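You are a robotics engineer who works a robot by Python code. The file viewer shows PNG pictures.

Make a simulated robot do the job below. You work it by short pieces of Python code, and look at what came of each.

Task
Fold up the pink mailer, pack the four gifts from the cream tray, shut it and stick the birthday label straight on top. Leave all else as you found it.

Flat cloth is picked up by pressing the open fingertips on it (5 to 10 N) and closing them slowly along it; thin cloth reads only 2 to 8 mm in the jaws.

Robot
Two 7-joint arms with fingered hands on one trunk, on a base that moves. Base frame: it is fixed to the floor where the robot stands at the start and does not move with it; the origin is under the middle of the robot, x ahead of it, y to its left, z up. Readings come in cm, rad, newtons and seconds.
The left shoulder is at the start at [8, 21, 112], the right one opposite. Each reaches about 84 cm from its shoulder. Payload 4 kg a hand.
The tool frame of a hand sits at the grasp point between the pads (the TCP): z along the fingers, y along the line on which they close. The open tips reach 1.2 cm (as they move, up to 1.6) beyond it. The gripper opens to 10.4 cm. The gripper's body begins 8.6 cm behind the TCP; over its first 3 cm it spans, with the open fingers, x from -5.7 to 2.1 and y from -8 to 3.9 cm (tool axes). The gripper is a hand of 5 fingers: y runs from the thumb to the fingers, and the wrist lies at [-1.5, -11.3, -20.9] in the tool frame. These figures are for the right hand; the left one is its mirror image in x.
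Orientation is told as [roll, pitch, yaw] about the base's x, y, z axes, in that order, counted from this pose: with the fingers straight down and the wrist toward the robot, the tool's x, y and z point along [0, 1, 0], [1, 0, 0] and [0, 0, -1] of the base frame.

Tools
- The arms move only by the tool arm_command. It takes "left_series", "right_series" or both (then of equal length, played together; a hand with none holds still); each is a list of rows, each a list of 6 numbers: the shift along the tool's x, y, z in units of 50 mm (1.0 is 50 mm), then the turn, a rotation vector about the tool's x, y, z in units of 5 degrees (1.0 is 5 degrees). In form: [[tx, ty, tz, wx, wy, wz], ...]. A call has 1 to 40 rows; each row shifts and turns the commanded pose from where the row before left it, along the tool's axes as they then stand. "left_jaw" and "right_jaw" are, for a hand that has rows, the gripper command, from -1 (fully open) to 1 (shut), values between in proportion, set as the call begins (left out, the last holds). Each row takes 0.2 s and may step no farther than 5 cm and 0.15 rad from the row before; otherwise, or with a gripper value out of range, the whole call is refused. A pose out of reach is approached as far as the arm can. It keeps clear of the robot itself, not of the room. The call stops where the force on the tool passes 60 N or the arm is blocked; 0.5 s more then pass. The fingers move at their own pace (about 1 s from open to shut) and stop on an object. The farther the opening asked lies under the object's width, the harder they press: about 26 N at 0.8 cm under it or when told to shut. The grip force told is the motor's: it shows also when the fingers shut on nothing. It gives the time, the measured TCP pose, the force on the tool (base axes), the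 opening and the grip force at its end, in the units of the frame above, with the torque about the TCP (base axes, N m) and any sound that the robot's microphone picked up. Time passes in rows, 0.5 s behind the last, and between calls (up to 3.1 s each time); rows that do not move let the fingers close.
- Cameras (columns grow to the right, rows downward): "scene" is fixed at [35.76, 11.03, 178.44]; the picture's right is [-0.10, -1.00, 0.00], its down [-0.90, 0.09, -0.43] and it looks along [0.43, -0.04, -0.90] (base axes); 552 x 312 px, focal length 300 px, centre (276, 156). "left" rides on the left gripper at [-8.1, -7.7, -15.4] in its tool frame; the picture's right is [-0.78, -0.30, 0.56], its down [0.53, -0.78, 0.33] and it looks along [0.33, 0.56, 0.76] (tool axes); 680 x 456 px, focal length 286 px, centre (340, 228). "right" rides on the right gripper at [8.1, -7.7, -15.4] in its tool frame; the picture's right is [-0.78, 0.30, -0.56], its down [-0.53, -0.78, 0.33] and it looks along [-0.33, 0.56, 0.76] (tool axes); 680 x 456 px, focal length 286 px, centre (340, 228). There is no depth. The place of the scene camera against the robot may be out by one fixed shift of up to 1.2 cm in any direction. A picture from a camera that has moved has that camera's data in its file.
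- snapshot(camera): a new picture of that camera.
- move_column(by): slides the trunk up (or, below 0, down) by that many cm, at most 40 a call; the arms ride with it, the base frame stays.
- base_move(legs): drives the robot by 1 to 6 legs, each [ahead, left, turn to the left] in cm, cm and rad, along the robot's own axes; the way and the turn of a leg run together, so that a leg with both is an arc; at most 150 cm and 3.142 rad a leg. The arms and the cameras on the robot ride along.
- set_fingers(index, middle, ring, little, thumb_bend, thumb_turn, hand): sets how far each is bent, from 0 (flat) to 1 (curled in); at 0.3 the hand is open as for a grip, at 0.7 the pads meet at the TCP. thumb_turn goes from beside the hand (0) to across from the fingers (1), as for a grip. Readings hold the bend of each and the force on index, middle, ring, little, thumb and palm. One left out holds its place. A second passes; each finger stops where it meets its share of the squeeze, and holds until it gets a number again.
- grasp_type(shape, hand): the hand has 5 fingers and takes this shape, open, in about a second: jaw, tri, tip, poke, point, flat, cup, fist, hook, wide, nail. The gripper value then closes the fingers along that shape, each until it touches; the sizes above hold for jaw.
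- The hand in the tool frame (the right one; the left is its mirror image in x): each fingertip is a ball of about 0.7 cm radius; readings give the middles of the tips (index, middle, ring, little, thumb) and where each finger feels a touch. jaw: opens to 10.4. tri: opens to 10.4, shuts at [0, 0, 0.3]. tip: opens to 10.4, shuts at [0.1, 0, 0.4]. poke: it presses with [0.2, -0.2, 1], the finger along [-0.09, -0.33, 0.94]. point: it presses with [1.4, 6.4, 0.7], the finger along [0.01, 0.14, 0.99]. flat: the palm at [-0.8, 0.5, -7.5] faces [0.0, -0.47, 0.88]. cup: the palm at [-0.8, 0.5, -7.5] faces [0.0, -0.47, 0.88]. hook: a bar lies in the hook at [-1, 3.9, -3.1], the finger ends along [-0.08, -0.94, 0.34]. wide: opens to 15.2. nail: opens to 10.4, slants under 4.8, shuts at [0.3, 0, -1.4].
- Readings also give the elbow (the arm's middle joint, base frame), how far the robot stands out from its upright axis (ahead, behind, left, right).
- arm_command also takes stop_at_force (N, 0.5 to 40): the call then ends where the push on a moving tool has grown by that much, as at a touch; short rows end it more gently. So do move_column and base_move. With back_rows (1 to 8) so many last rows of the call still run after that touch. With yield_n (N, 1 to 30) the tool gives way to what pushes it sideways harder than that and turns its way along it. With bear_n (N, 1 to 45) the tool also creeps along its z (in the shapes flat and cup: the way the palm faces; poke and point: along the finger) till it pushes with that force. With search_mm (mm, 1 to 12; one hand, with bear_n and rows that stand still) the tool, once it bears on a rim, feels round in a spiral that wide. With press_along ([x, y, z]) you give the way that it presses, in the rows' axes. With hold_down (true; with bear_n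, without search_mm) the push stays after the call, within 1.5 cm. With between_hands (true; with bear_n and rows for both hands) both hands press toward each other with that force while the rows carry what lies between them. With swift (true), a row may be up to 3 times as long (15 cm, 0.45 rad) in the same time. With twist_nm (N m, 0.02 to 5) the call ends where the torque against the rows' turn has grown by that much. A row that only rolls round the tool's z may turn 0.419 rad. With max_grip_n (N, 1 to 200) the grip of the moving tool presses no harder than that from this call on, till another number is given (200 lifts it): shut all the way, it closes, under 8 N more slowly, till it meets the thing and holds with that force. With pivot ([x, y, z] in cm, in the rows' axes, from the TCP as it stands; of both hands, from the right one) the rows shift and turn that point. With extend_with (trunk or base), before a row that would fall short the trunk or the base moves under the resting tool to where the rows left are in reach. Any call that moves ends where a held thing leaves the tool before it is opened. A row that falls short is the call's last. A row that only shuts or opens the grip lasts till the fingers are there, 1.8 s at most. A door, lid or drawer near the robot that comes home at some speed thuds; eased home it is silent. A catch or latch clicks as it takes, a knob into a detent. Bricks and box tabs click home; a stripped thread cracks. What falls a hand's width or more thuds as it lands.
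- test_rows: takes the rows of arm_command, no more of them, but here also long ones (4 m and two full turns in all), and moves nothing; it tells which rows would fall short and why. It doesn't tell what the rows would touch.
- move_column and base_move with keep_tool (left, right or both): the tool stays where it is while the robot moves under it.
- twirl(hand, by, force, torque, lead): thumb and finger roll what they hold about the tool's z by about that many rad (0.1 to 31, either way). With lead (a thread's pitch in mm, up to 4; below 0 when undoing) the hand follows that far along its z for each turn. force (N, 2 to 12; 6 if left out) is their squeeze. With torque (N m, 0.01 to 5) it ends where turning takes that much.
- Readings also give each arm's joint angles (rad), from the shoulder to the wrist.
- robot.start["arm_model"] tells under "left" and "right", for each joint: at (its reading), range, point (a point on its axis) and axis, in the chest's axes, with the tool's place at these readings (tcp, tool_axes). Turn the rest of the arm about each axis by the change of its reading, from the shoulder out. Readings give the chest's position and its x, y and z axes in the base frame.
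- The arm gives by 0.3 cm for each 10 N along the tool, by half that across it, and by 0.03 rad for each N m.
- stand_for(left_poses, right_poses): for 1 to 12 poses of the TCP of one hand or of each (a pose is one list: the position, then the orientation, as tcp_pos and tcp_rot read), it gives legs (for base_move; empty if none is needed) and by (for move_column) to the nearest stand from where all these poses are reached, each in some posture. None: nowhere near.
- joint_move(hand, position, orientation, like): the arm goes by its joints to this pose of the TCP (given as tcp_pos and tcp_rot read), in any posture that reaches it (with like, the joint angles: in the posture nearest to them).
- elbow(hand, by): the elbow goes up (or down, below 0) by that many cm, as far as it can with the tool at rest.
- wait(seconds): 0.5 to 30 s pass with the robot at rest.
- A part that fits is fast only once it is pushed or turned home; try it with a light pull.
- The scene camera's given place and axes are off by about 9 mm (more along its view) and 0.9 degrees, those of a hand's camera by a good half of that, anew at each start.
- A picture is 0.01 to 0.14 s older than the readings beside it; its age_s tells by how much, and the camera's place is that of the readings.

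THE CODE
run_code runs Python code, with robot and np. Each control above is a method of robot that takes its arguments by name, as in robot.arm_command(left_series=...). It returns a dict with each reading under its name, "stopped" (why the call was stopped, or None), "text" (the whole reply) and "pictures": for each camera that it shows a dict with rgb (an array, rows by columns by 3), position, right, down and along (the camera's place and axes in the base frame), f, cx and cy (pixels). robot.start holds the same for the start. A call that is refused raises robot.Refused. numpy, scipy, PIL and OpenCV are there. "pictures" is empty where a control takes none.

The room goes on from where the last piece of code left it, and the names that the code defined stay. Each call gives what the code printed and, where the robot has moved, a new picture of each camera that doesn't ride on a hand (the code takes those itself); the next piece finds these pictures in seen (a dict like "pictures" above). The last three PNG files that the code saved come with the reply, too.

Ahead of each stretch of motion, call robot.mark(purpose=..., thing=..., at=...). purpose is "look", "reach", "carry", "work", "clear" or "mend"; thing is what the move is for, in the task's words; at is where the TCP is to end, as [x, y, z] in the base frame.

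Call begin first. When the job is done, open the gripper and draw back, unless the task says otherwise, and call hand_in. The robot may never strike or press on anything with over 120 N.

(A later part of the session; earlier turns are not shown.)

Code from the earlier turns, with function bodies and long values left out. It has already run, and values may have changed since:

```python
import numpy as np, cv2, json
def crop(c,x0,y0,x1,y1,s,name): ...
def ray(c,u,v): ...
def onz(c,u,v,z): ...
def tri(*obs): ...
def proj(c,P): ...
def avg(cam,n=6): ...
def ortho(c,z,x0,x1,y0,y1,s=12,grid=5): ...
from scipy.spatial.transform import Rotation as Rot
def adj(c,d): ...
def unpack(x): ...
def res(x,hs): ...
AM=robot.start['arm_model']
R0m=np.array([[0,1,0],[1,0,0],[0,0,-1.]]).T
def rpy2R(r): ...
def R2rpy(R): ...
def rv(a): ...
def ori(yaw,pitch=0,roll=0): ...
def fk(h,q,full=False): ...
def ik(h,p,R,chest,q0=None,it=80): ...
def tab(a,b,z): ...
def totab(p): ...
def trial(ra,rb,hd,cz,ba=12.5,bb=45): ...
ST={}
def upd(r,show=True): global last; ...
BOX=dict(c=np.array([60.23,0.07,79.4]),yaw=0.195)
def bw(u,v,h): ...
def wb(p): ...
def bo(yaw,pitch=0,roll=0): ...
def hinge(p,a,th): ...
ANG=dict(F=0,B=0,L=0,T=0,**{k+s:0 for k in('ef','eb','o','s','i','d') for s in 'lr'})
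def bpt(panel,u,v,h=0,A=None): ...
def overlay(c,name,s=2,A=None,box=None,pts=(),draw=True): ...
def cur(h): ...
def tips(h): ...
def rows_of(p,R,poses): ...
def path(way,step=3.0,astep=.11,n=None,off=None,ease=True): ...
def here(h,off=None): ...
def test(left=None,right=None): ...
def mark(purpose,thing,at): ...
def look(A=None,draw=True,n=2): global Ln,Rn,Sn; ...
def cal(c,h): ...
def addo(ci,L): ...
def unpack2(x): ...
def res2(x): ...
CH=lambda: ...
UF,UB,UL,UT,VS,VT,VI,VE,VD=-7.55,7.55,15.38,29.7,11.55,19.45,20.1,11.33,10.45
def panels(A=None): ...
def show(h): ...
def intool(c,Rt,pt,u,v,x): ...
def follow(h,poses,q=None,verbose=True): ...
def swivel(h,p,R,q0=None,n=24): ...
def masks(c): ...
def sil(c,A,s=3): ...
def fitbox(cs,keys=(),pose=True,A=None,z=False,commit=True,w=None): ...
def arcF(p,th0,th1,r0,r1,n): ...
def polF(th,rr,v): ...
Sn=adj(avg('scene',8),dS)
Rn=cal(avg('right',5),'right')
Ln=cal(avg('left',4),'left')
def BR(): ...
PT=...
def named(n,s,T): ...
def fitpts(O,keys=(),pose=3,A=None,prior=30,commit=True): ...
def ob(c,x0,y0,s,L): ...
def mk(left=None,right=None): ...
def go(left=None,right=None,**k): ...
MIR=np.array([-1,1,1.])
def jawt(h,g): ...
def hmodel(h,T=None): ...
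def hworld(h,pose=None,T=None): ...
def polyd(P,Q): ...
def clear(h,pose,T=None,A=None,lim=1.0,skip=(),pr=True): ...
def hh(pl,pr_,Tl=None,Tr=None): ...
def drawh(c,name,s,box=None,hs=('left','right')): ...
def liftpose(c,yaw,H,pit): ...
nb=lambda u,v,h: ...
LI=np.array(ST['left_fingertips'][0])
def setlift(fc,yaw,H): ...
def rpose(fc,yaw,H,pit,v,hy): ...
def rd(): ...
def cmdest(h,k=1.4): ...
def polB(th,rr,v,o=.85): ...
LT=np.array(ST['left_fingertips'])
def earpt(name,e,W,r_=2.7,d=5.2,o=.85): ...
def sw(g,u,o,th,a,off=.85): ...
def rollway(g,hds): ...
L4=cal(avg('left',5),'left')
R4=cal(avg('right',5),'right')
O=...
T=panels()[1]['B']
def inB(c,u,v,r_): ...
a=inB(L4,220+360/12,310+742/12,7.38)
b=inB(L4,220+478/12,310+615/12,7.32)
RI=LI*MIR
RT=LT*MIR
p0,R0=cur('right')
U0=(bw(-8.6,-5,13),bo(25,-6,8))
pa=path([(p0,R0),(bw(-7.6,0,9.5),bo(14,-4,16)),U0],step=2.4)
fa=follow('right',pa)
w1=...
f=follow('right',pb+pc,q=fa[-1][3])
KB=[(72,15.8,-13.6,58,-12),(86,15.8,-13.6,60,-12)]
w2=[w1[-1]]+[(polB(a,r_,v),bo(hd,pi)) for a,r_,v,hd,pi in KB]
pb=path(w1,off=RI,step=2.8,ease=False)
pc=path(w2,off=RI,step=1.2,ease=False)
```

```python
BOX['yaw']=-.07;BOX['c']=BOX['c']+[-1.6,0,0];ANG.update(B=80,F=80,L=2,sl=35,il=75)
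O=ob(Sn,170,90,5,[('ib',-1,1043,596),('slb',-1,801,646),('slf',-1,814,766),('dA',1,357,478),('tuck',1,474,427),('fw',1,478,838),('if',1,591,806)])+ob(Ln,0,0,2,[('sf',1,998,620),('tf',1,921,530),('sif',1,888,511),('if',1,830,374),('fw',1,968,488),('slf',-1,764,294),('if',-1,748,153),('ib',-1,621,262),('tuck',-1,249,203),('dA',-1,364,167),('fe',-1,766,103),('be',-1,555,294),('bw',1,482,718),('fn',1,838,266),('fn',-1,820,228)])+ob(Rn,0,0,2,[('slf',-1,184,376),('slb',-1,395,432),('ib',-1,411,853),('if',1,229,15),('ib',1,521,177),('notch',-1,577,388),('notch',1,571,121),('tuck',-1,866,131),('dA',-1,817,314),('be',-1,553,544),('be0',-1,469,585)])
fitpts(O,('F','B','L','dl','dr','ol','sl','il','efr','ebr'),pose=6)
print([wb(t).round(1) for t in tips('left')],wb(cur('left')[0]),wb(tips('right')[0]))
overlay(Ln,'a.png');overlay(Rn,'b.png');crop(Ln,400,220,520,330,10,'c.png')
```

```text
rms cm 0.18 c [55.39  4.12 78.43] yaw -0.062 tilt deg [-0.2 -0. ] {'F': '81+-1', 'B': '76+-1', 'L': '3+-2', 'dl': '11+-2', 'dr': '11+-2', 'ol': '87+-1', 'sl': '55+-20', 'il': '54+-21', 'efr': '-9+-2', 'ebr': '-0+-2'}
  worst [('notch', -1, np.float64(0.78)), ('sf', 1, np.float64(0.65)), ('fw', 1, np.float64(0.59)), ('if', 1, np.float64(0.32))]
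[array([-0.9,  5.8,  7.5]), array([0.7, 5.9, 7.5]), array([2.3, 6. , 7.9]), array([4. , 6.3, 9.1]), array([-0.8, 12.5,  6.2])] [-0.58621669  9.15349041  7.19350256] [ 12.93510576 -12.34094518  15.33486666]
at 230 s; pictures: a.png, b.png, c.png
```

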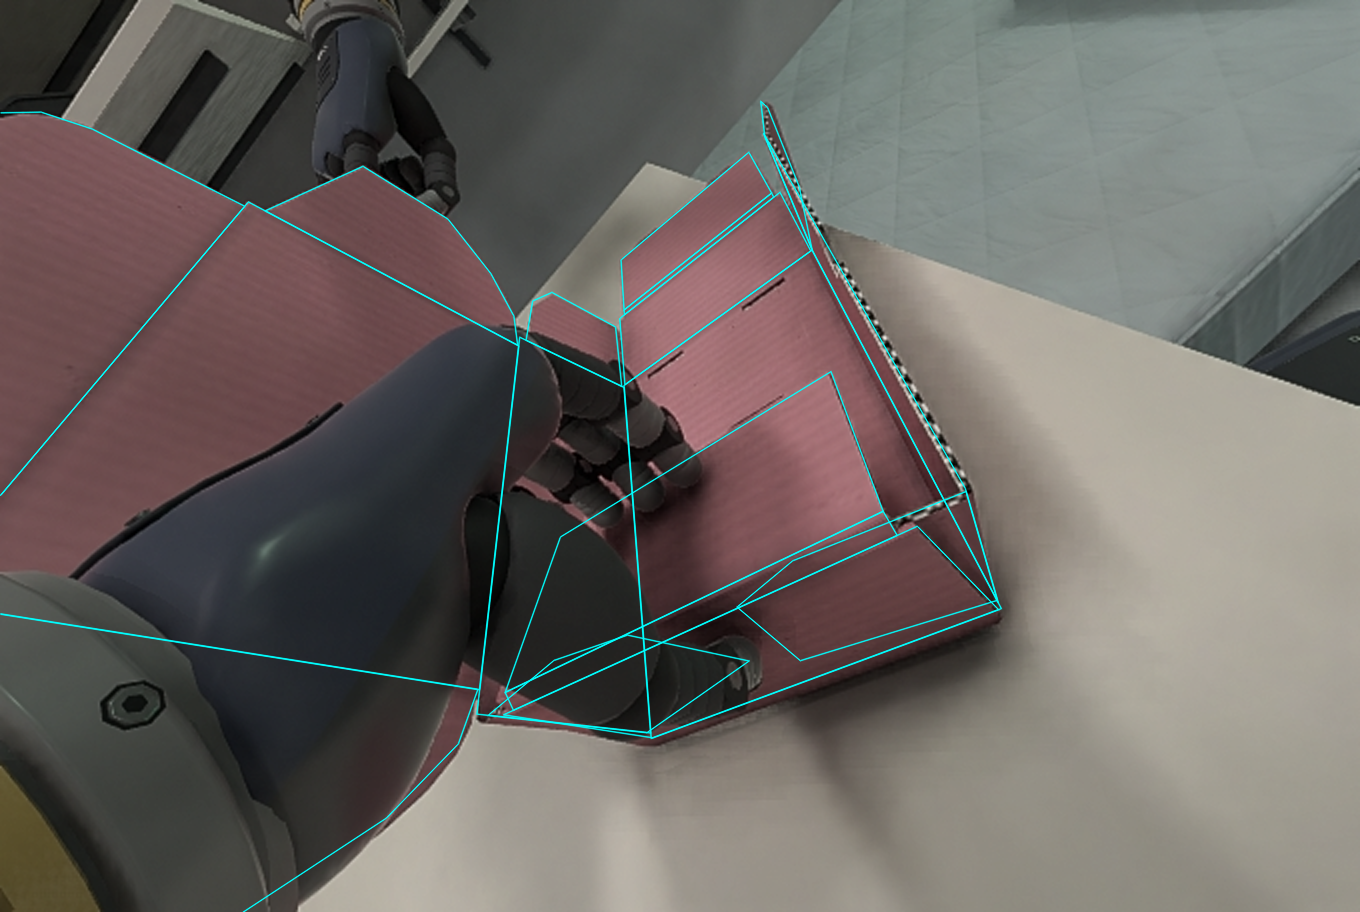

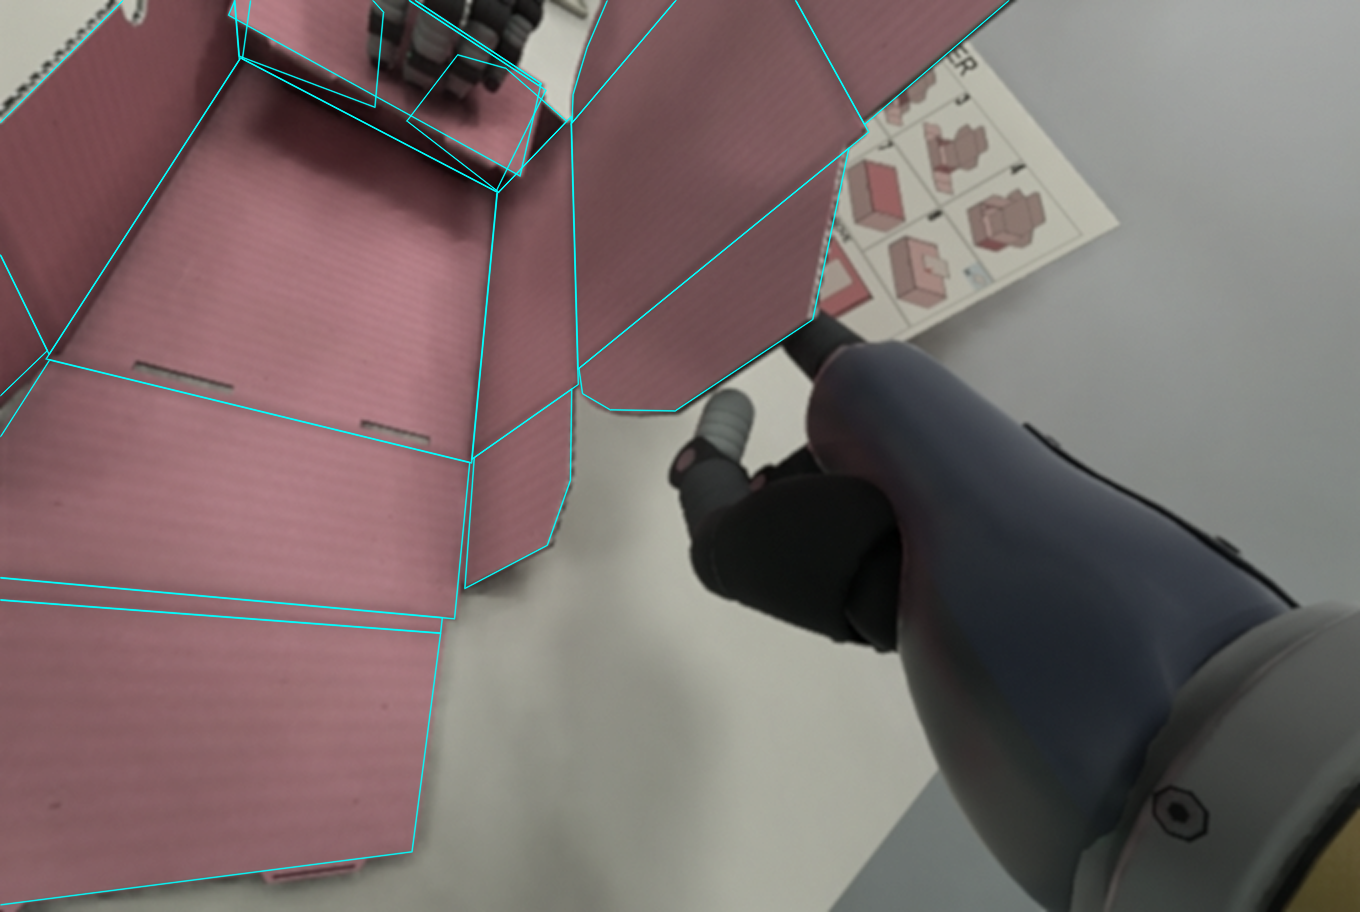

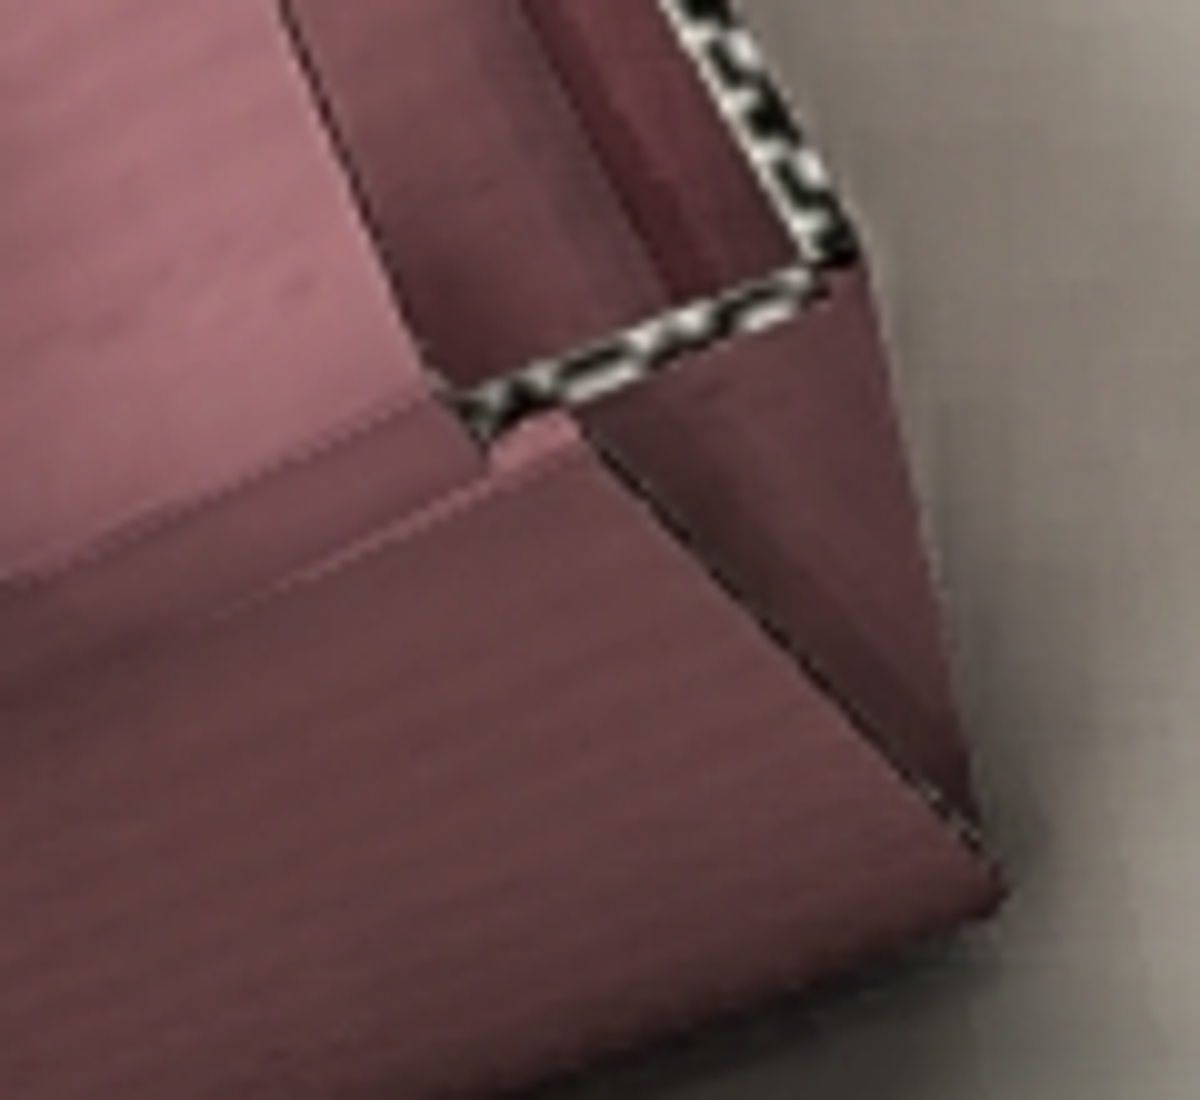

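```python
BOX['tilt']=np.zeros(2);BOX['c'][2]=78.23;ANG.update(sl=25,il=84,efl=90)
G=bpt('dr',23.6,-14.3,0);RG=bo(-6,4,60);G=G+RG[:,1]*.3
print(wb(G))
s0=here('right',RI)
pa=path([s0,(s0[0]+BR()@np.array([-.6,-8.5,1.5]),bo(58,-10,8))],off=RI,step=2.6)
for ps in pa: clear('right',ps,RT,lim=.5)
clear('right',pa[-1],jawt('right',-1),lim=2)
pb=path([pa[-1],(G-RG[:,2]*8+BR()@np.array([-1.5,-2,-2]),bo(10,0,48)),(G-RG[:,2]*4.5,RG),(G,RG)],step=2.6,astep=.13)
for ps in pb: clear('right',ps,jawt('right',0),lim=.8)
f=follow('right',pa+pb);print(len(pa),len(pb),[round(float(x[0]),2) for x in f]);clear('right',pb[-1],jawt('right',1),lim=.8)
```

```text
[ 10.41376586 -14.26313351  15.81049407]
right []
right []
right []
right []
right []
right []
right []
right []
right []
right []
right []
right []
right []
right []
right []
right []
right []
right []
right []
right []
right []
right []
right []
right min margin 0.04 joint 6 at row 10; maxerr 0.0 end q [-0.69  0.56  1.81  1.47  0.53 -1.62 -0.54] elbow [ 37.  -2. 109.] elbow zmin 107 bmax 39
5 17 [0.2, 0.16, 0.13, 0.1, 0.08, 0.07, 0.06, 0.05, 0.04, 0.04, 0.04, 0.04, 0.04, 0.06, 0.08, 0.11, 0.16, 0.22, 0.27, 0.31, 0.35, 0.38]
right [('dr', 'ttip', np.float64(-0.2))]
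at 230 s; pictures: none, as the robot has not moved
```

```python
import inspect
names=['upd','show','cur','tips','here','path','go','test','mk','cmdest','mark','follow','swivel','ik','fk','ori','bo','rv','panels','bpt','named','look','overlay','crop','fitpts','ob','jawt','hmodel','hworld','clear','hh','drawh','polB','earpt','sw','rollway','bw','wb']
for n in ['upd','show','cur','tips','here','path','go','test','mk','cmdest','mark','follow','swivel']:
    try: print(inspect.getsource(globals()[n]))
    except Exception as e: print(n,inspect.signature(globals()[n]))
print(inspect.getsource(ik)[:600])
print(PT)
look(draw=False)
```

```text
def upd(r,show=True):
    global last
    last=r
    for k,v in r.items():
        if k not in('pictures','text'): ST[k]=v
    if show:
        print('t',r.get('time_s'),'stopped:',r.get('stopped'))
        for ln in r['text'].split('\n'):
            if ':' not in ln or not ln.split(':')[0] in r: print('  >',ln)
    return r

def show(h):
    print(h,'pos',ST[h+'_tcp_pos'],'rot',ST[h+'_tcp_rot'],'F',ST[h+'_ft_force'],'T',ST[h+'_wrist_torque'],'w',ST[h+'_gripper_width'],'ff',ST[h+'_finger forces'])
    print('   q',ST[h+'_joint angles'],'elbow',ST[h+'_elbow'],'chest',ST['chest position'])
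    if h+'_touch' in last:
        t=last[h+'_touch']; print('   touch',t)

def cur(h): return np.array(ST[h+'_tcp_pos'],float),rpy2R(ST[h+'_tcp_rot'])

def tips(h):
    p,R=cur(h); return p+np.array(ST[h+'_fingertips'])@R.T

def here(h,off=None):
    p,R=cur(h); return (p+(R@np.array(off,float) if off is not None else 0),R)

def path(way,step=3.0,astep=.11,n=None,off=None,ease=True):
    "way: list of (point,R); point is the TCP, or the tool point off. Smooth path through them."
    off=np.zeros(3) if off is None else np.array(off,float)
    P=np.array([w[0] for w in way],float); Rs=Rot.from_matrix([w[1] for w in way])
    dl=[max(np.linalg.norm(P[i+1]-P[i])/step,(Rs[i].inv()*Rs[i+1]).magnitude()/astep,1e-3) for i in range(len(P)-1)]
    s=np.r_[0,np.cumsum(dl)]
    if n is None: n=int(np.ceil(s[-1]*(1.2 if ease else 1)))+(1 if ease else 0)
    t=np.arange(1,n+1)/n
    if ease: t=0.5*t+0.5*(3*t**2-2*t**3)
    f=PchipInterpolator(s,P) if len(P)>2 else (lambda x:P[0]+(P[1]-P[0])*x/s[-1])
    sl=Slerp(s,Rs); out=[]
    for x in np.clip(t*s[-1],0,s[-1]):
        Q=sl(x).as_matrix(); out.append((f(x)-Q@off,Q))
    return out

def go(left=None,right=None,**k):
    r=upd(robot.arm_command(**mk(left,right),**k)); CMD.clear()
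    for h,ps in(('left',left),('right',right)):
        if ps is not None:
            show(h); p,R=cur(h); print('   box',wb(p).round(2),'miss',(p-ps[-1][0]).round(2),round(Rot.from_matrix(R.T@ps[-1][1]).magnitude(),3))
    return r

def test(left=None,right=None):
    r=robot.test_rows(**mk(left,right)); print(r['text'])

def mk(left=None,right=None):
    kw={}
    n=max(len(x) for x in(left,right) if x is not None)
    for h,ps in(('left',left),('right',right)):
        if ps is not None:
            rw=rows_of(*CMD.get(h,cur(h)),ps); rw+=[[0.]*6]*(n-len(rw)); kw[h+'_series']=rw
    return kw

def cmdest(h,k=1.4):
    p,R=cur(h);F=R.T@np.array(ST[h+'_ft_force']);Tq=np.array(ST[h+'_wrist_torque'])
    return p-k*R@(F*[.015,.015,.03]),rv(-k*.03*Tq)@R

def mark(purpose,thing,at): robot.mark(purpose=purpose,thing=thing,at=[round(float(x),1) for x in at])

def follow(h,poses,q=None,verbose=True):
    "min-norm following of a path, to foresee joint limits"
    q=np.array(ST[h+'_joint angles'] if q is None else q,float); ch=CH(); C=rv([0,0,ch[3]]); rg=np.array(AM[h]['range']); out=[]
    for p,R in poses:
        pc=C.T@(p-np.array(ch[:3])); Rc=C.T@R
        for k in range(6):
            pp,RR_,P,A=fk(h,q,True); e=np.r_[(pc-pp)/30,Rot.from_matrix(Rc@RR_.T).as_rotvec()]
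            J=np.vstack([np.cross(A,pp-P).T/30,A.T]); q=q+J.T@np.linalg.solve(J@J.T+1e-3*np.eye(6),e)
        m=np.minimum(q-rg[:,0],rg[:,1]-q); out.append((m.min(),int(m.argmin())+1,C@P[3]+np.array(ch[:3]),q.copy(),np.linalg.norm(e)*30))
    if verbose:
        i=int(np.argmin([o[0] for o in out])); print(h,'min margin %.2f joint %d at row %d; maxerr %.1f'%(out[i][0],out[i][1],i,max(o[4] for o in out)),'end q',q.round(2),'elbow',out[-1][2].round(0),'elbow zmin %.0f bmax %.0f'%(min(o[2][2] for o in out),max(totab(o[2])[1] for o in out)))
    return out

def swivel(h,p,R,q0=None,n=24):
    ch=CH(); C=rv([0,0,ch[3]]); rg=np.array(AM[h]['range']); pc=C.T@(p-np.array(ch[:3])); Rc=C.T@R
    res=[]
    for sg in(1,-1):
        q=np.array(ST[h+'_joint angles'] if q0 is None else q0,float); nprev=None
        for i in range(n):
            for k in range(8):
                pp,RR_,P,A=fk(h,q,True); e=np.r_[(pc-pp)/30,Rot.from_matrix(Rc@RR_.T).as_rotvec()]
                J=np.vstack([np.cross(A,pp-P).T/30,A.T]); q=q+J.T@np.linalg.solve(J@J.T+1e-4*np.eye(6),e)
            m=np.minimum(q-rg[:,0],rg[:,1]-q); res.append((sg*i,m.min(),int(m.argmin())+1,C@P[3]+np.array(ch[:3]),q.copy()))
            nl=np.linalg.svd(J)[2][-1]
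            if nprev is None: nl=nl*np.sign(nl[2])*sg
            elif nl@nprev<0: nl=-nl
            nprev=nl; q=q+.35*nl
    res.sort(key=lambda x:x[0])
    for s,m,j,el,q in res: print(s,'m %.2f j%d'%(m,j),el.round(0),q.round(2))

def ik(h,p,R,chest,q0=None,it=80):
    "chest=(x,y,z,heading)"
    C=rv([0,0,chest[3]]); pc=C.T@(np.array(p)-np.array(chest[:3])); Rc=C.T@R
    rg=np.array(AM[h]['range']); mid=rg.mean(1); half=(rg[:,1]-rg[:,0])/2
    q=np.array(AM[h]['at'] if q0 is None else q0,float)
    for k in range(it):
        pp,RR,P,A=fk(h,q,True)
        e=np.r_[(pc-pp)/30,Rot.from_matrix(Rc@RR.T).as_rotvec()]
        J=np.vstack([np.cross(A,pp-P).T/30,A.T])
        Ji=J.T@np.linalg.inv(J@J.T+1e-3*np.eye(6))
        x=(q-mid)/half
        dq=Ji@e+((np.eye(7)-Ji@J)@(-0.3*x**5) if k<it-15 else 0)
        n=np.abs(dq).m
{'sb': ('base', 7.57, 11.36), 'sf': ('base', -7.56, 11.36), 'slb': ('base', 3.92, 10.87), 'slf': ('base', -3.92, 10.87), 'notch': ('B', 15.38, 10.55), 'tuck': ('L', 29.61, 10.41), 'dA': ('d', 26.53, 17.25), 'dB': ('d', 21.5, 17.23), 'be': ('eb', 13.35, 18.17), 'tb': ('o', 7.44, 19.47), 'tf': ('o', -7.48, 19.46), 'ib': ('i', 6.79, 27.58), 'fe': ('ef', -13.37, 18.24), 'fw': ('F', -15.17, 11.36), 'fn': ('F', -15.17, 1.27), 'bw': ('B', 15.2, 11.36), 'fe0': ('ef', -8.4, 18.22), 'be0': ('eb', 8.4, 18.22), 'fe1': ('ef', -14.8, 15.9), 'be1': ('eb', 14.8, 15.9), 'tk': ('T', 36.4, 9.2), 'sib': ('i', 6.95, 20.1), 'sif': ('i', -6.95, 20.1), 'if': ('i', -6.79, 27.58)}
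at 230 s; pictures: a.png, b.png, c.png
```

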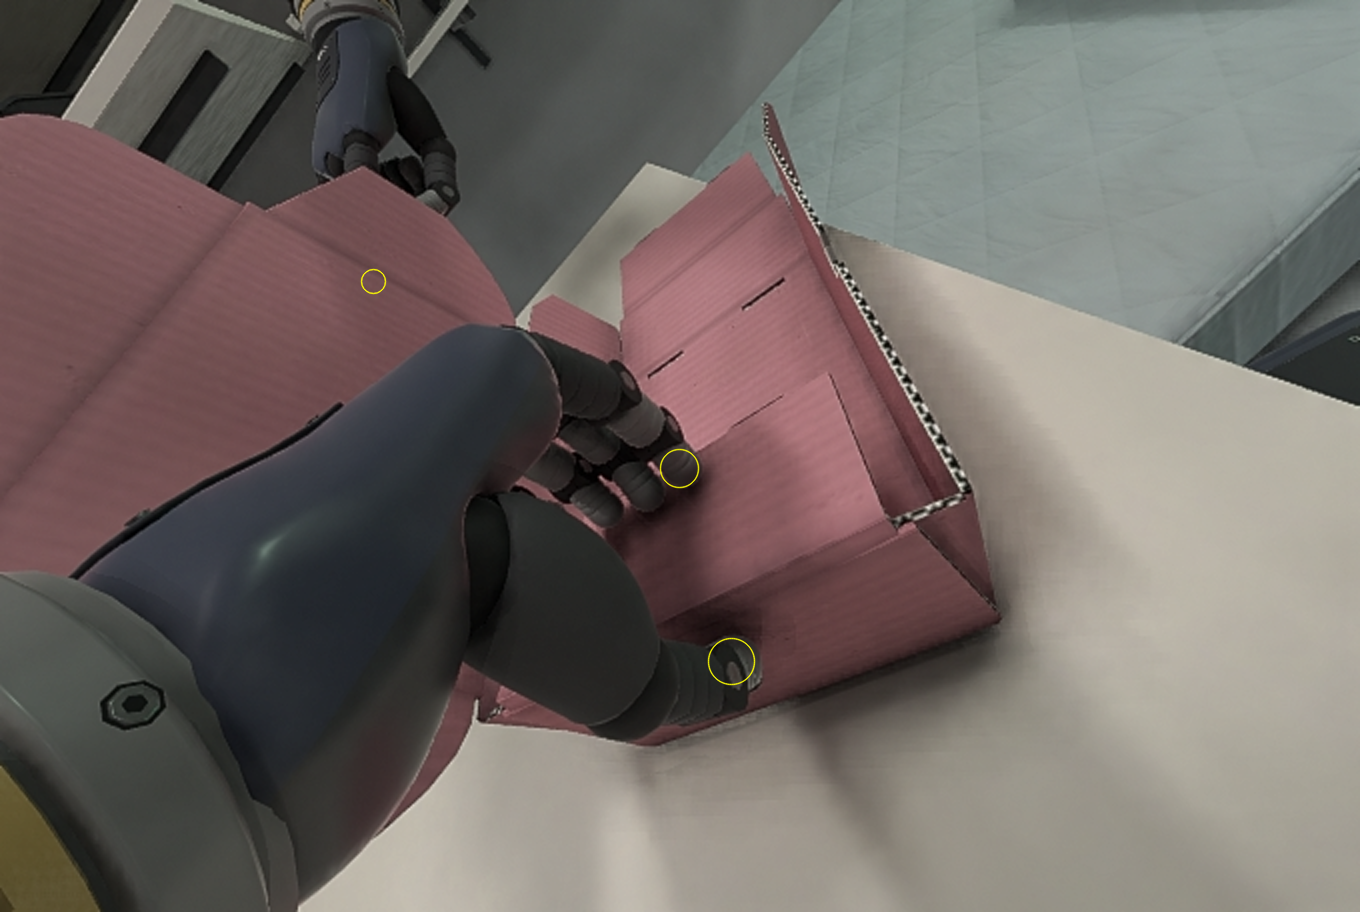

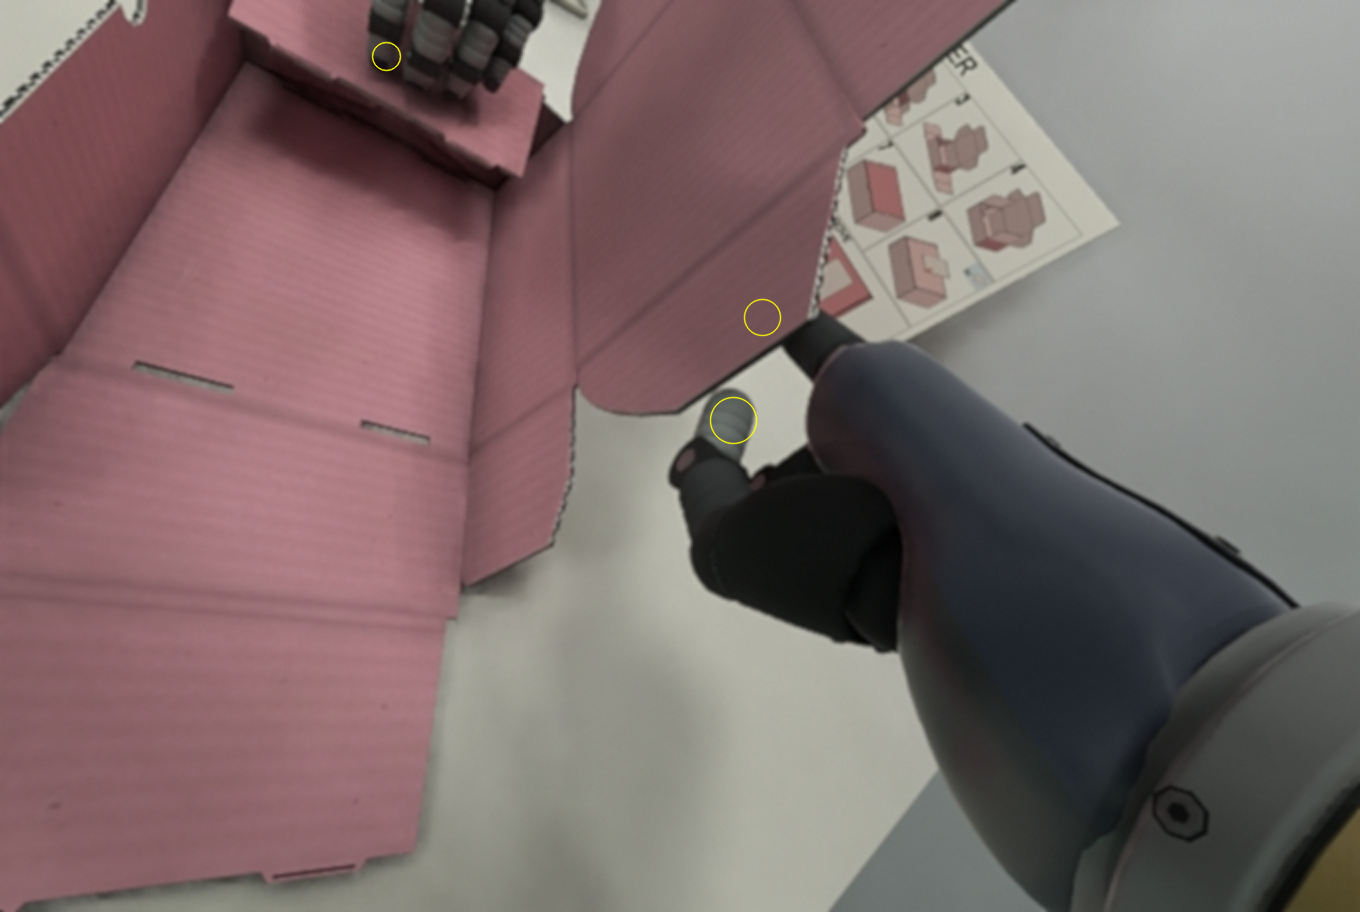

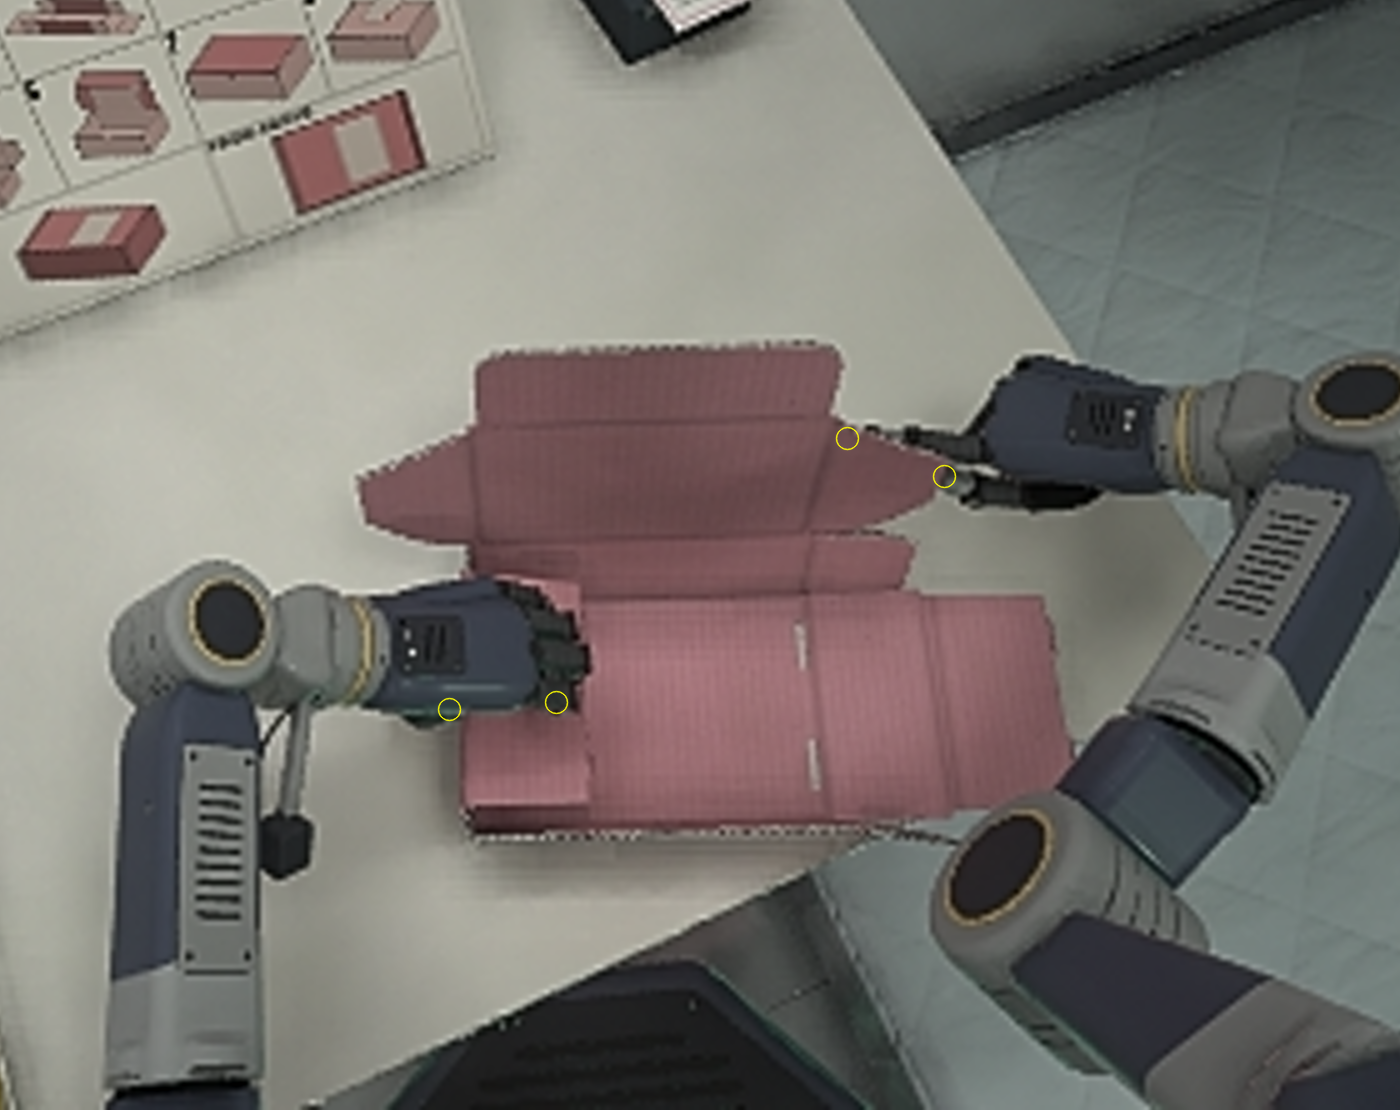

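```python
print([ (k,v) for k,v in ST.items() if 'shape' in k or 'grasp' in k])
print(list(ST.keys()))
print(AM['right']['range'])
p,R=cur('right'); 
swivel('right',p,R,n=7)
cl=np.array([8.1,-7.7,-15.4]); ax=np.array([[-0.78, 0.30, -0.56],[-0.53, -0.78, 0.33],[-0.33, 0.56, 0.76]])
def camat(h,p,R):
    m=MIR if h=='left' else np.ones(3)
    a=ax*m; 
    if h=='left': a[0]*=-1
    return dict(position=p+R@(cl*m),right=R@a[0],down=R@a[1],along=R@a[2],f=286,cx=340,cy=228)
for roll,(uu,vv) in((20,(24.8,-14.3)),(35,(24.6,-14.3)),(45,(24.3,-14.3)),(60,(23.8,-14.3))):
    Gp=bpt('dr',uu,vv,0); RG_=bo(-6,4,roll)
    pa=p-R@np.array([0,1,0])*6+[0,0,2]
    pb=Gp-RG_[:,2]*6.5
    ps=path([(p,R),(pa,R),(pb,RG_),(Gp,RG_)])
    print(roll,wb(Gp).round(1),len(ps)); follow('right',ps)
    c=camat('right',Gp,RG_); print('   view',[proj(c,bw(*x)).round(0) for x in((3.9,10.9,0),(-3.9,10.9,0),(-7,11,8),(7,11,8))])
    clear('right',(Gp,RG_),jawt('right',1),lim=1.5)
```

```text
[('left_shape', 'jaw'), ('right_shape', 'fingers')]
['stopped', 'time_s', 'left_tcp_pos', 'left_tcp_rot', 'left_ft_force', 'left_wrist_torque', 'left_gripper_width', 'left_finger_force', 'left_shape', 'left_bend', 'left_finger forces', 'left_fingertips', 'left_joint angles', 'left_elbow', 'right_tcp_pos', 'right_tcp_rot', 'right_ft_force', 'right_wrist_torque', 'right_gripper_width', 'right_finger_force', 'right_shape', 'right_bend', 'right_finger forces', 'right_fingertips', 'right_joint angles', 'right_elbow', 'trunk travel left (down, up)', 'robot x, y, heading', 'stands out', 'chest position', 'chest axes', 'left_mean force', 'right_mean force', "left joints allow a turn about the tool's z of", "right joints allow a turn about the tool's z of", 'left_touch', 'stopped in row 5 (left hand)', 'left_still pressing with',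 'stopped in row 8 (left hand)', 'right_touch', 'stopped in row 8 (right hand)', 'stopped in row 6 (right hand)', 'stopped in row 9 (right hand)', 'right_still pressing with', 'taken', 'stops so far', 'stopped in row 3 (left hand)']
[[-1.8675, 1.8675], [-1.15192, 2.16421], [-2.56563, 2.56563], [0.03491, 2.56563], [-2.86234, 2.86234], [-2.00713, 2.00713], [-3.00197, 3.00197]]
-6 m 0.54 j6 [ 31. -24. 106.] [ 0.96  0.45 -0.71  1.2   1.14 -1.47 -1.5 ]
-5 m 0.47 j6 [ 32. -21. 106.] [ 0.79  0.4  -0.44  1.2   1.02 -1.54 -1.54]
-4 m 0.41 j6 [ 33. -19. 105.] [ 0.61  0.38 -0.17  1.2   0.92 -1.6  -1.58]
-3 m 0.36 j6 [ 34. -17. 105.] [ 0.43  0.38  0.1   1.2   0.82 -1.65 -1.63]
-2 m 0.31 j6 [ 35. -15. 105.] [ 0.25  0.39  0.37  1.2   0.71 -1.7  -1.68]
-1 m 0.26 j6 [ 37. -13. 106.] [ 0.08  0.43  0.64  1.2   0.59 -1.74 -1.74]
0 m 0.22 j6 [ 38. -11. 107.] [-0.06  0.49  0.9   1.2   0.44 -1.79 -1.82]
0 m 0.22 j6 [ 38. -11. 107.] [-0.06  0.49  0.9   1.2   0.44 -1.79 -1.82]
1 m 0.18 j6 [ 41.  -9. 108.] [-0.17  0.58  1.14  1.2   0.27 -1.82 -1.92]
2 m 0.16 j6 [ 43.  -7. 110.] [-0.23  0.69  1.36  1.2   0.07 -1.84 -2.04]
3 m 0.17 j6 [ 46.  -6. 113.] [-0.25  0.82  1.56  1.2  -0.15 -1.84 -2.17]
4 m 0.20 j6 [ 49.  -6. 117.] [-0.24  0.95  1.74  1.2  -0.38 -1.8  -2.3 ]
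5 m 0.27 j6 [ 51.  -6. 120.] [-0.2   1.08  1.92  1.2  -0.6  -1.74 -2.42]
6 m 0.36 j6 [ 53.  -8. 124.] [-0.13  1.21  2.1   1.2  -0.82 -1.65 -2.53]
20 [ 10.3 -14.2  17. ] 21
right min margin 0.11 joint 6 at row 3; maxerr 0.0 end q [-0.99  0.23  1.28  1.8   0.16 -1.34 -0.05] elbow [ 27.  -7. 105.] elbow zmin 105 bmax 37
   view [array([ 36., 318.]), array([-34., 412.]), array([-218.,  498.]), array([ -6., 261.])]
right [('dr', 'itip', np.float64(-0.0))]
35 [ 10.3 -14.2  16.8] 22
right min margin 0.10 joint 6 at row 3; maxerr 0.0 end q [-0.98  0.37  1.59  1.73  0.37 -1.4  -0.27] elbow [ 30.  -3. 106.] elbow zmin 106 bmax 39
   view [array([112., 347.]), array([ 64., 429.]), array([-62., 491.]), array([ 73., 298.])]
right [('dr', 'itip', np.float64(-0.1))]
45 [ 10.2 -14.2  16.5] 22
right min margin 0.10 joint 6 at row 6; maxerr 0.0 end q [-0.89  0.47  1.71  1.65  0.45 -1.49 -0.41] elbow [ 33.  -2. 107.] elbow zmin 107 bmax 40
   view [array([154., 362.]), array([115., 441.]), array([  9., 493.]), array([116., 317.])]
right [('dr', 'itip', np.float64(-0.1))]
60 [ 10.2 -14.2  16. ] 24
right min margin 0.06 joint 6 at row 10; maxerr 0.0 end q [-0.71  0.55  1.81  1.48  0.54 -1.63 -0.53] elbow [ 36.  -2. 109.] elbow zmin 107 bmax 39
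   view [array([210., 383.]), array([181., 458.]), array([ 91., 501.]), array([171., 340.])]
right [('dr', 'itip', np.float64(-0.1))]
at 230 s; pictures: none, as the robot has not moved
```

```python
def wfk(h,q):
    ch=CH(); C=rv([0,0,ch[3]]); p,R=fk(h,q); return C@p+np.array(ch[:3]),C@R
G=bpt('dr',24.4,-14.3,0); RG=bo(-6,4,42)
pb=G-RG[:,2]*6.0
q0=np.array(ST['right_joint angles'])
qs=follow('right',path([cur('right'),(pb,RG)]))[-1][3]
swivel('right',pb,RG,q0=qs,n=11)
```

```text
right min margin 0.22 joint 6 at row 0; maxerr 0.0 end q [-0.62  0.43  1.42  1.74  0.45 -1.64 -0.31] elbow [ 34.  -5. 106.] elbow zmin 106 bmax 36
-10 m 0.42 j1 [ 24. -20. 105.] [ 1.45  0.25 -1.11  1.74  0.91 -1.27  0.14]
-9 m 0.62 j1 [ 25. -18. 104.] [ 1.25  0.19 -0.85  1.74  0.86 -1.33  0.09]
-8 m 0.64 j6 [ 26. -17. 104.] [ 1.03  0.15 -0.59  1.74  0.82 -1.37  0.06]
-7 m 0.61 j6 [ 27. -16. 104.] [ 0.8   0.14 -0.33  1.74  0.8  -1.39  0.03]
-6 m 0.59 j6 [ 27. -15. 104.] [ 0.56  0.13 -0.07  1.74  0.77 -1.42  0.01]
-5 m 0.57 j6 [ 27. -14. 104.] [ 0.33  0.13  0.19  1.74  0.75 -1.44 -0.01]
-4 m 0.55 j6 [ 28. -13. 104.] [ 0.1   0.14  0.45  1.74  0.73 -1.46 -0.03]
-3 m 0.52 j6 [ 29. -12. 104.] [-0.13  0.16  0.7   1.74  0.7  -1.49 -0.07]
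-2 m 0.48 j6 [ 30. -10. 104.] [-0.34  0.21  0.96  1.74  0.65 -1.52 -0.11]
-1 m 0.43 j6 [ 31.  -8. 105.] [-0.52  0.29  1.21  1.74  0.57 -1.58 -0.19]
0 m 0.36 j6 [ 34.  -5. 106.] [-0.62  0.43  1.42  1.74  0.45 -1.64 -0.31]
0 m 0.36 j6 [ 34.  -5. 106.] [-0.62  0.43  1.42  1.74  0.45 -1.64 -0.31]
1 m 0.30 j6 [ 38.  -2. 109.] [-0.64  0.6   1.59  1.74  0.29 -1.71 -0.47]
2 m 0.27 j6 [ 42.   0. 113.] [-0.62  0.78  1.72  1.74  0.1  -1.74 -0.65]
3 m 0.26 j6 [ 45.   1. 117.] [-0.56  0.96  1.85  1.74 -0.08 -1.74 -0.84]
4 m 0.30 j6 [ 49.   1. 122.] [-0.49  1.14  1.97  1.74 -0.27 -1.71 -1.03]
5 m 0.36 j6 [ 52.  -1. 127.] [-0.4   1.31  2.1   1.74 -0.45 -1.64 -1.2 ]
6 m 0.32 j3 [ 54.  -3. 132.] [-0.29  1.46  2.24  1.74 -0.62 -1.55 -1.37]
7 m 0.17 j3 [ 55.  -7. 136.] [-0.16  1.6   2.4   1.74 -0.77 -1.42 -1.52]
8 m -0.01 j3 [ 55. -12. 140.] [-0.01  1.72  2.57  1.74 -0.9  -1.28 -1.65]
9 m -0.20 j3 [ 54. -17. 143.] [ 0.16  1.8   2.76  1.74 -1.01 -1.13 -1.76]
10 m -0.40 j3 [ 52. -23. 144.] [ 0.34  1.85  2.96  1.74 -1.12 -0.97 -1.86]
at 230 s; pictures: none, as the robot has not moved
```

```python
print('left q',ST['left_joint angles'],ST['left_elbow']); print('start right',robot.start['right_joint angles'],robot.start['right_elbow']); print(CH())
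print(np.round(AM['right']['axis'],2),np.round(AM['right']['point'],1),AM['right']['at'])
def iksol(h,p,R,q,it=40):
    ch=CH(); C=rv([0,0,ch[3]]); pc=C.T@(p-np.array(ch[:3])); Rc=C.T@R; rg=np.array(AM[h]['range']); q=np.array(q,float)
    for k in range(it):
        pp,RR_,P,A=fk(h,q,True); e=np.r_[(pc-pp)/30,Rot.from_matrix(Rc@RR_.T).as_rotvec()]
        J=np.vstack([np.cross(A,pp-P).T/30,A.T]); dq=J.T@np.linalg.solve(J@J.T+1e-3*np.eye(6),e); n=np.abs(dq).max()
        q=q+dq*min(1,.3/max(n,1e-9))
    m=np.minimum(q-rg[:,0],rg[:,1]-q); return q,np.linalg.norm(e)*30,m.min(),int(m.argmin())+1,C@P[3]+np.array(ch[:3])
for q1 in(-.6,-.3,0,.3,.6):
  for q2 in(-.6,-.3,0.2):
    q,e,m,j,el=iksol('right',pb,RG,[q1,q2,.5-q1,1.7,.9,-1.3,0.1]); print(q.round(2),'e %.1f m %.2f j%d'%(e,m,j),el.round(0))
```

```text
left q [0.101, 0.077, -0.108, 1.438, 0.852, -1.494, -1.607] [25.9, 28.86, 103.92]
start right [0.066, 0.74, 0.122, 1.899, 0.031, -1.998, -0.161] [26.61, -21.99, 88.63]
(17.7, 7.49, 133.79, -0.001)
[[ 0.    0.   -1.  ]
 [-0.07 -1.   -0.  ]
 [ 0.68 -0.04 -0.74]
 [-0.15 -0.98 -0.08]
 [ 0.46 -0.15  0.87]
 [-0.13 -0.99 -0.1 ]
 [ 0.61  0.   -0.8 ]] [[  7.7 -21.    7. ]
 [  7.7 -21.    0. ]
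 [ 13.8 -21.4  -6.6]
 [ 26.5 -22.  -23.4]
 [ 29.2 -23.2 -14.1]
 [ 38.7 -26.2   3.8]
 [ 42.9 -26.2  -1.8]] [0.06632, 0.74072, 0.12165, 1.89944, 0.03124, -1.99788, -0.16057]
[-1.57 -0.34  1.83  1.74  0.97 -1.19  0.21] e 0.0 m 0.30 j1 [ 24. -23. 105.]
[-0.59  0.37  1.35  1.74  0.5  -1.62 -0.26] e 0.0 m 0.39 j6 [ 33.  -6. 106.]
[-0.41  0.23  1.05  1.74  0.63 -1.54 -0.13] e 0.0 m 0.47 j6 [ 30. -10. 104.]
[-0.5   0.28  1.18  1.74  0.59 -1.57 -0.17] e 0.0 m 0.44 j6 [ 31.  -8. 105.]
[-0.37  0.22  1.    1.74  0.64 -1.53 -0.12] e 0.0 m 0.48 j6 [ 30. -10. 104.]
[-0.2   0.18  0.79  1.74  0.68 -1.5  -0.08] e 0.0 m 0.51 j6 [ 29. -11. 104.]
[-0.14  0.17  0.71  1.74  0.69 -1.49 -0.07] e 0.0 m 0.52 j6 [ 29. -12. 104.]
[-0.05  0.15  0.61  1.74  0.71 -1.48 -0.05] e 0.0 m 0.53 j6 [ 28. -12. 104.]
[ 0.06  0.14  0.49  1.74  0.72 -1.46 -0.04] e 0.0 m 0.54 j6 [ 28. -13. 104.]
[ 0.22  0.14  0.31  1.74  0.74 -1.45 -0.02] e 0.0 m 0.56 j6 [ 28. -13. 104.]
[ 0.26  0.13  0.26  1.74  0.75 -1.44 -0.02] e 0.0 m 0.56 j6 [ 28. -14. 104.]
[ 0.33  0.13  0.18  1.74  0.75 -1.44 -0.01] e 0.0 m 0.57 j6 [ 27. -14. 104.]
[ 0.56  0.13 -0.07  1.74  0.77 -1.42  0.01] e 0.0 m 0.59 j6 [ 27. -15. 104.]
[ 0.57  0.13 -0.08  1.74  0.78 -1.41  0.01] e 0.0 m 0.59 j6 [ 27. -15. 104.]
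[ 0.62  0.13 -0.13  1.74  0.78 -1.41  0.02] e 0.0 m 0.60 j6 [ 27. -15. 104.]
at 230 s; pictures: none, as the robot has not moved
```

```python
qT=iksol('right',pb,RG,[.2,.14,.33,1.74,.74,-1.45,0])[0]
p,R=cur('right')
pa=p+np.array([1.0,-1.5,5.0])
Ra=rv([0,0,-.15])@R
qa=follow('right',path([(p,R),(pa,Ra)]))[-1][3]
Tn=np.array(ST['right_fingertips'])
for start in(q0,qa):
  print('---')
  for s in np.linspace(0,1,11):
    ps=wfk('right',start+(qT-start)*s); print('%.1f'%s,wb(ps[0]).round(1),clear('right',ps,Tn,lim=2.5,pr=False),clear('right',ps,jawt('right',-.2),lim=2.5,pr=False))
```

```text
right min margin 0.18 joint 6 at row 3; maxerr 0.0 end q [-0.09  0.52  0.93  1.36  0.45 -1.83 -1.64] elbow [ 39. -11. 107.] elbow zmin 107 bmax 29
---
0.0 [ 10.6 -21.   11.4] [('L', 'itip', np.float64(1.9)), ('dr', 'if', np.float64(0.1))] [('dr', 'if', np.float64(0.5))]
0.1 [ 10.4 -22.   11.9] [('dr', 'if', np.float64(1.2))] [('dr', 'if', np.float64(1.6))]
0.2 [ 10.2 -22.6  12.5] [('dr', 'ttip', np.float64(2.2))] []
0.3 [ 10.  -22.9  13.2] [] []
0.4 [  9.9 -23.   14. ] [] []
0.5 [  9.9 -22.8  14.9] [] []
0.6 [  9.9 -22.3  15.9] [] []
0.7 [ 10.  -21.6  17. ] [] []
0.8 [ 10.1 -20.6  18.2] [] []
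0.9 [ 10.1 -19.5  19.6] [] []
1.0 [ 10.1 -18.3  21.1] [] []
---
0.0 [ 11.9 -22.5  16.2] [] []
0.1 [ 11.6 -23.1  16.3] [] []
0.2 [ 11.3 -23.5  16.6] [] []
0.3 [ 11.1 -23.6  16.9] [] []
0.4 [ 10.9 -23.5  17.3] [] []
0.5 [ 10.7 -23.1  17.7] [] []
0.6 [ 10.6 -22.5  18.2] [] []
0.7 [ 10.5 -21.7  18.8] [] []
0.8 [ 10.4 -20.7  19.5] [] []
0.9 [ 10.3 -19.5  20.2] [] []
1.0 [ 10.1 -18.3  21.1] [] []
at 230 s; pictures: none, as the robot has not moved
```

```python
mark('reach','pink mailer (right dust flap of the lid)',G)
go(right=path([cur('right'),(pa,Ra)],ease=False,n=3),right_jaw=-0.1)
print(ST['right_shape'],ST['right_fingertips'])
if ST['right_shape']=='jaw':
    upd(robot.joint_move(hand='right',position=list(map(float,pb)),orientation=list(map(float,R2rpy(RG))) if 'R2rpy' in globals() else list(map(float,Rot.from_matrix(RG@R0m.T).as_euler('xyz'))),like=list(map(float,qT))))
    show('right'); print(cur('right')[0]-pb, Rot.from_matrix(cur('right')[1].T@RG).magnitude()); print(ST['right_fingertips'])
look()
```

```text
t 231.1 stopped: None
right pos [65.87, -19.17, 94.41] rot [0.002, -0.212, 0.99] F [0.3, 0.5, -0.2] T [0.0, -0.02, 0.03] w 5.46 ff [0.0, 0.0, 0.0, 0.1, 0.0, 0.1]
   q [-0.087, 0.513, 0.925, 1.375, 0.461, -1.833, -1.639] elbow [38.89, -10.76, 107.18] chest [17.68, 7.51, 133.79]
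   box [ 11.89 -22.6   16.18] miss [-0.04 -0.13  0.01] 0.001
jaw [[0.72, 3.48, 0.46], [-1.12, 3.51, 0.37], [-2.67, 3.67, 0.02], [-4.12, 3.75, -1.18], [-0.04, -3.71, 0.41]]
t 233.5 stopped: None
right pos [64.44, -14.74, 99.36] rot [0.732, 0.072, -0.172] F [-0.6, 0.0, 0.5] T [0.02, -0.01, -0.02] w 5.55 ff [0.1, 0.0, 0.1, 0.1, 0.0, 0.0]
   q [0.197, 0.133, 0.337, 1.747, 0.74, -1.449, -0.023] elbow [27.53, -13.61, 103.73] chest [17.66, 7.5, 133.82]
[ 0.04373669 -0.01507563  0.06300292] 0.006089358021350598
[[0.72, 3.48, 0.46], [-1.12, 3.51, 0.37], [-2.67, 3.67, 0.02], [-4.12, 3.75, -1.18], [-0.04, -3.71, 0.41]]
at 233 s; pictures: scene, a.png, b.png, c.png
```

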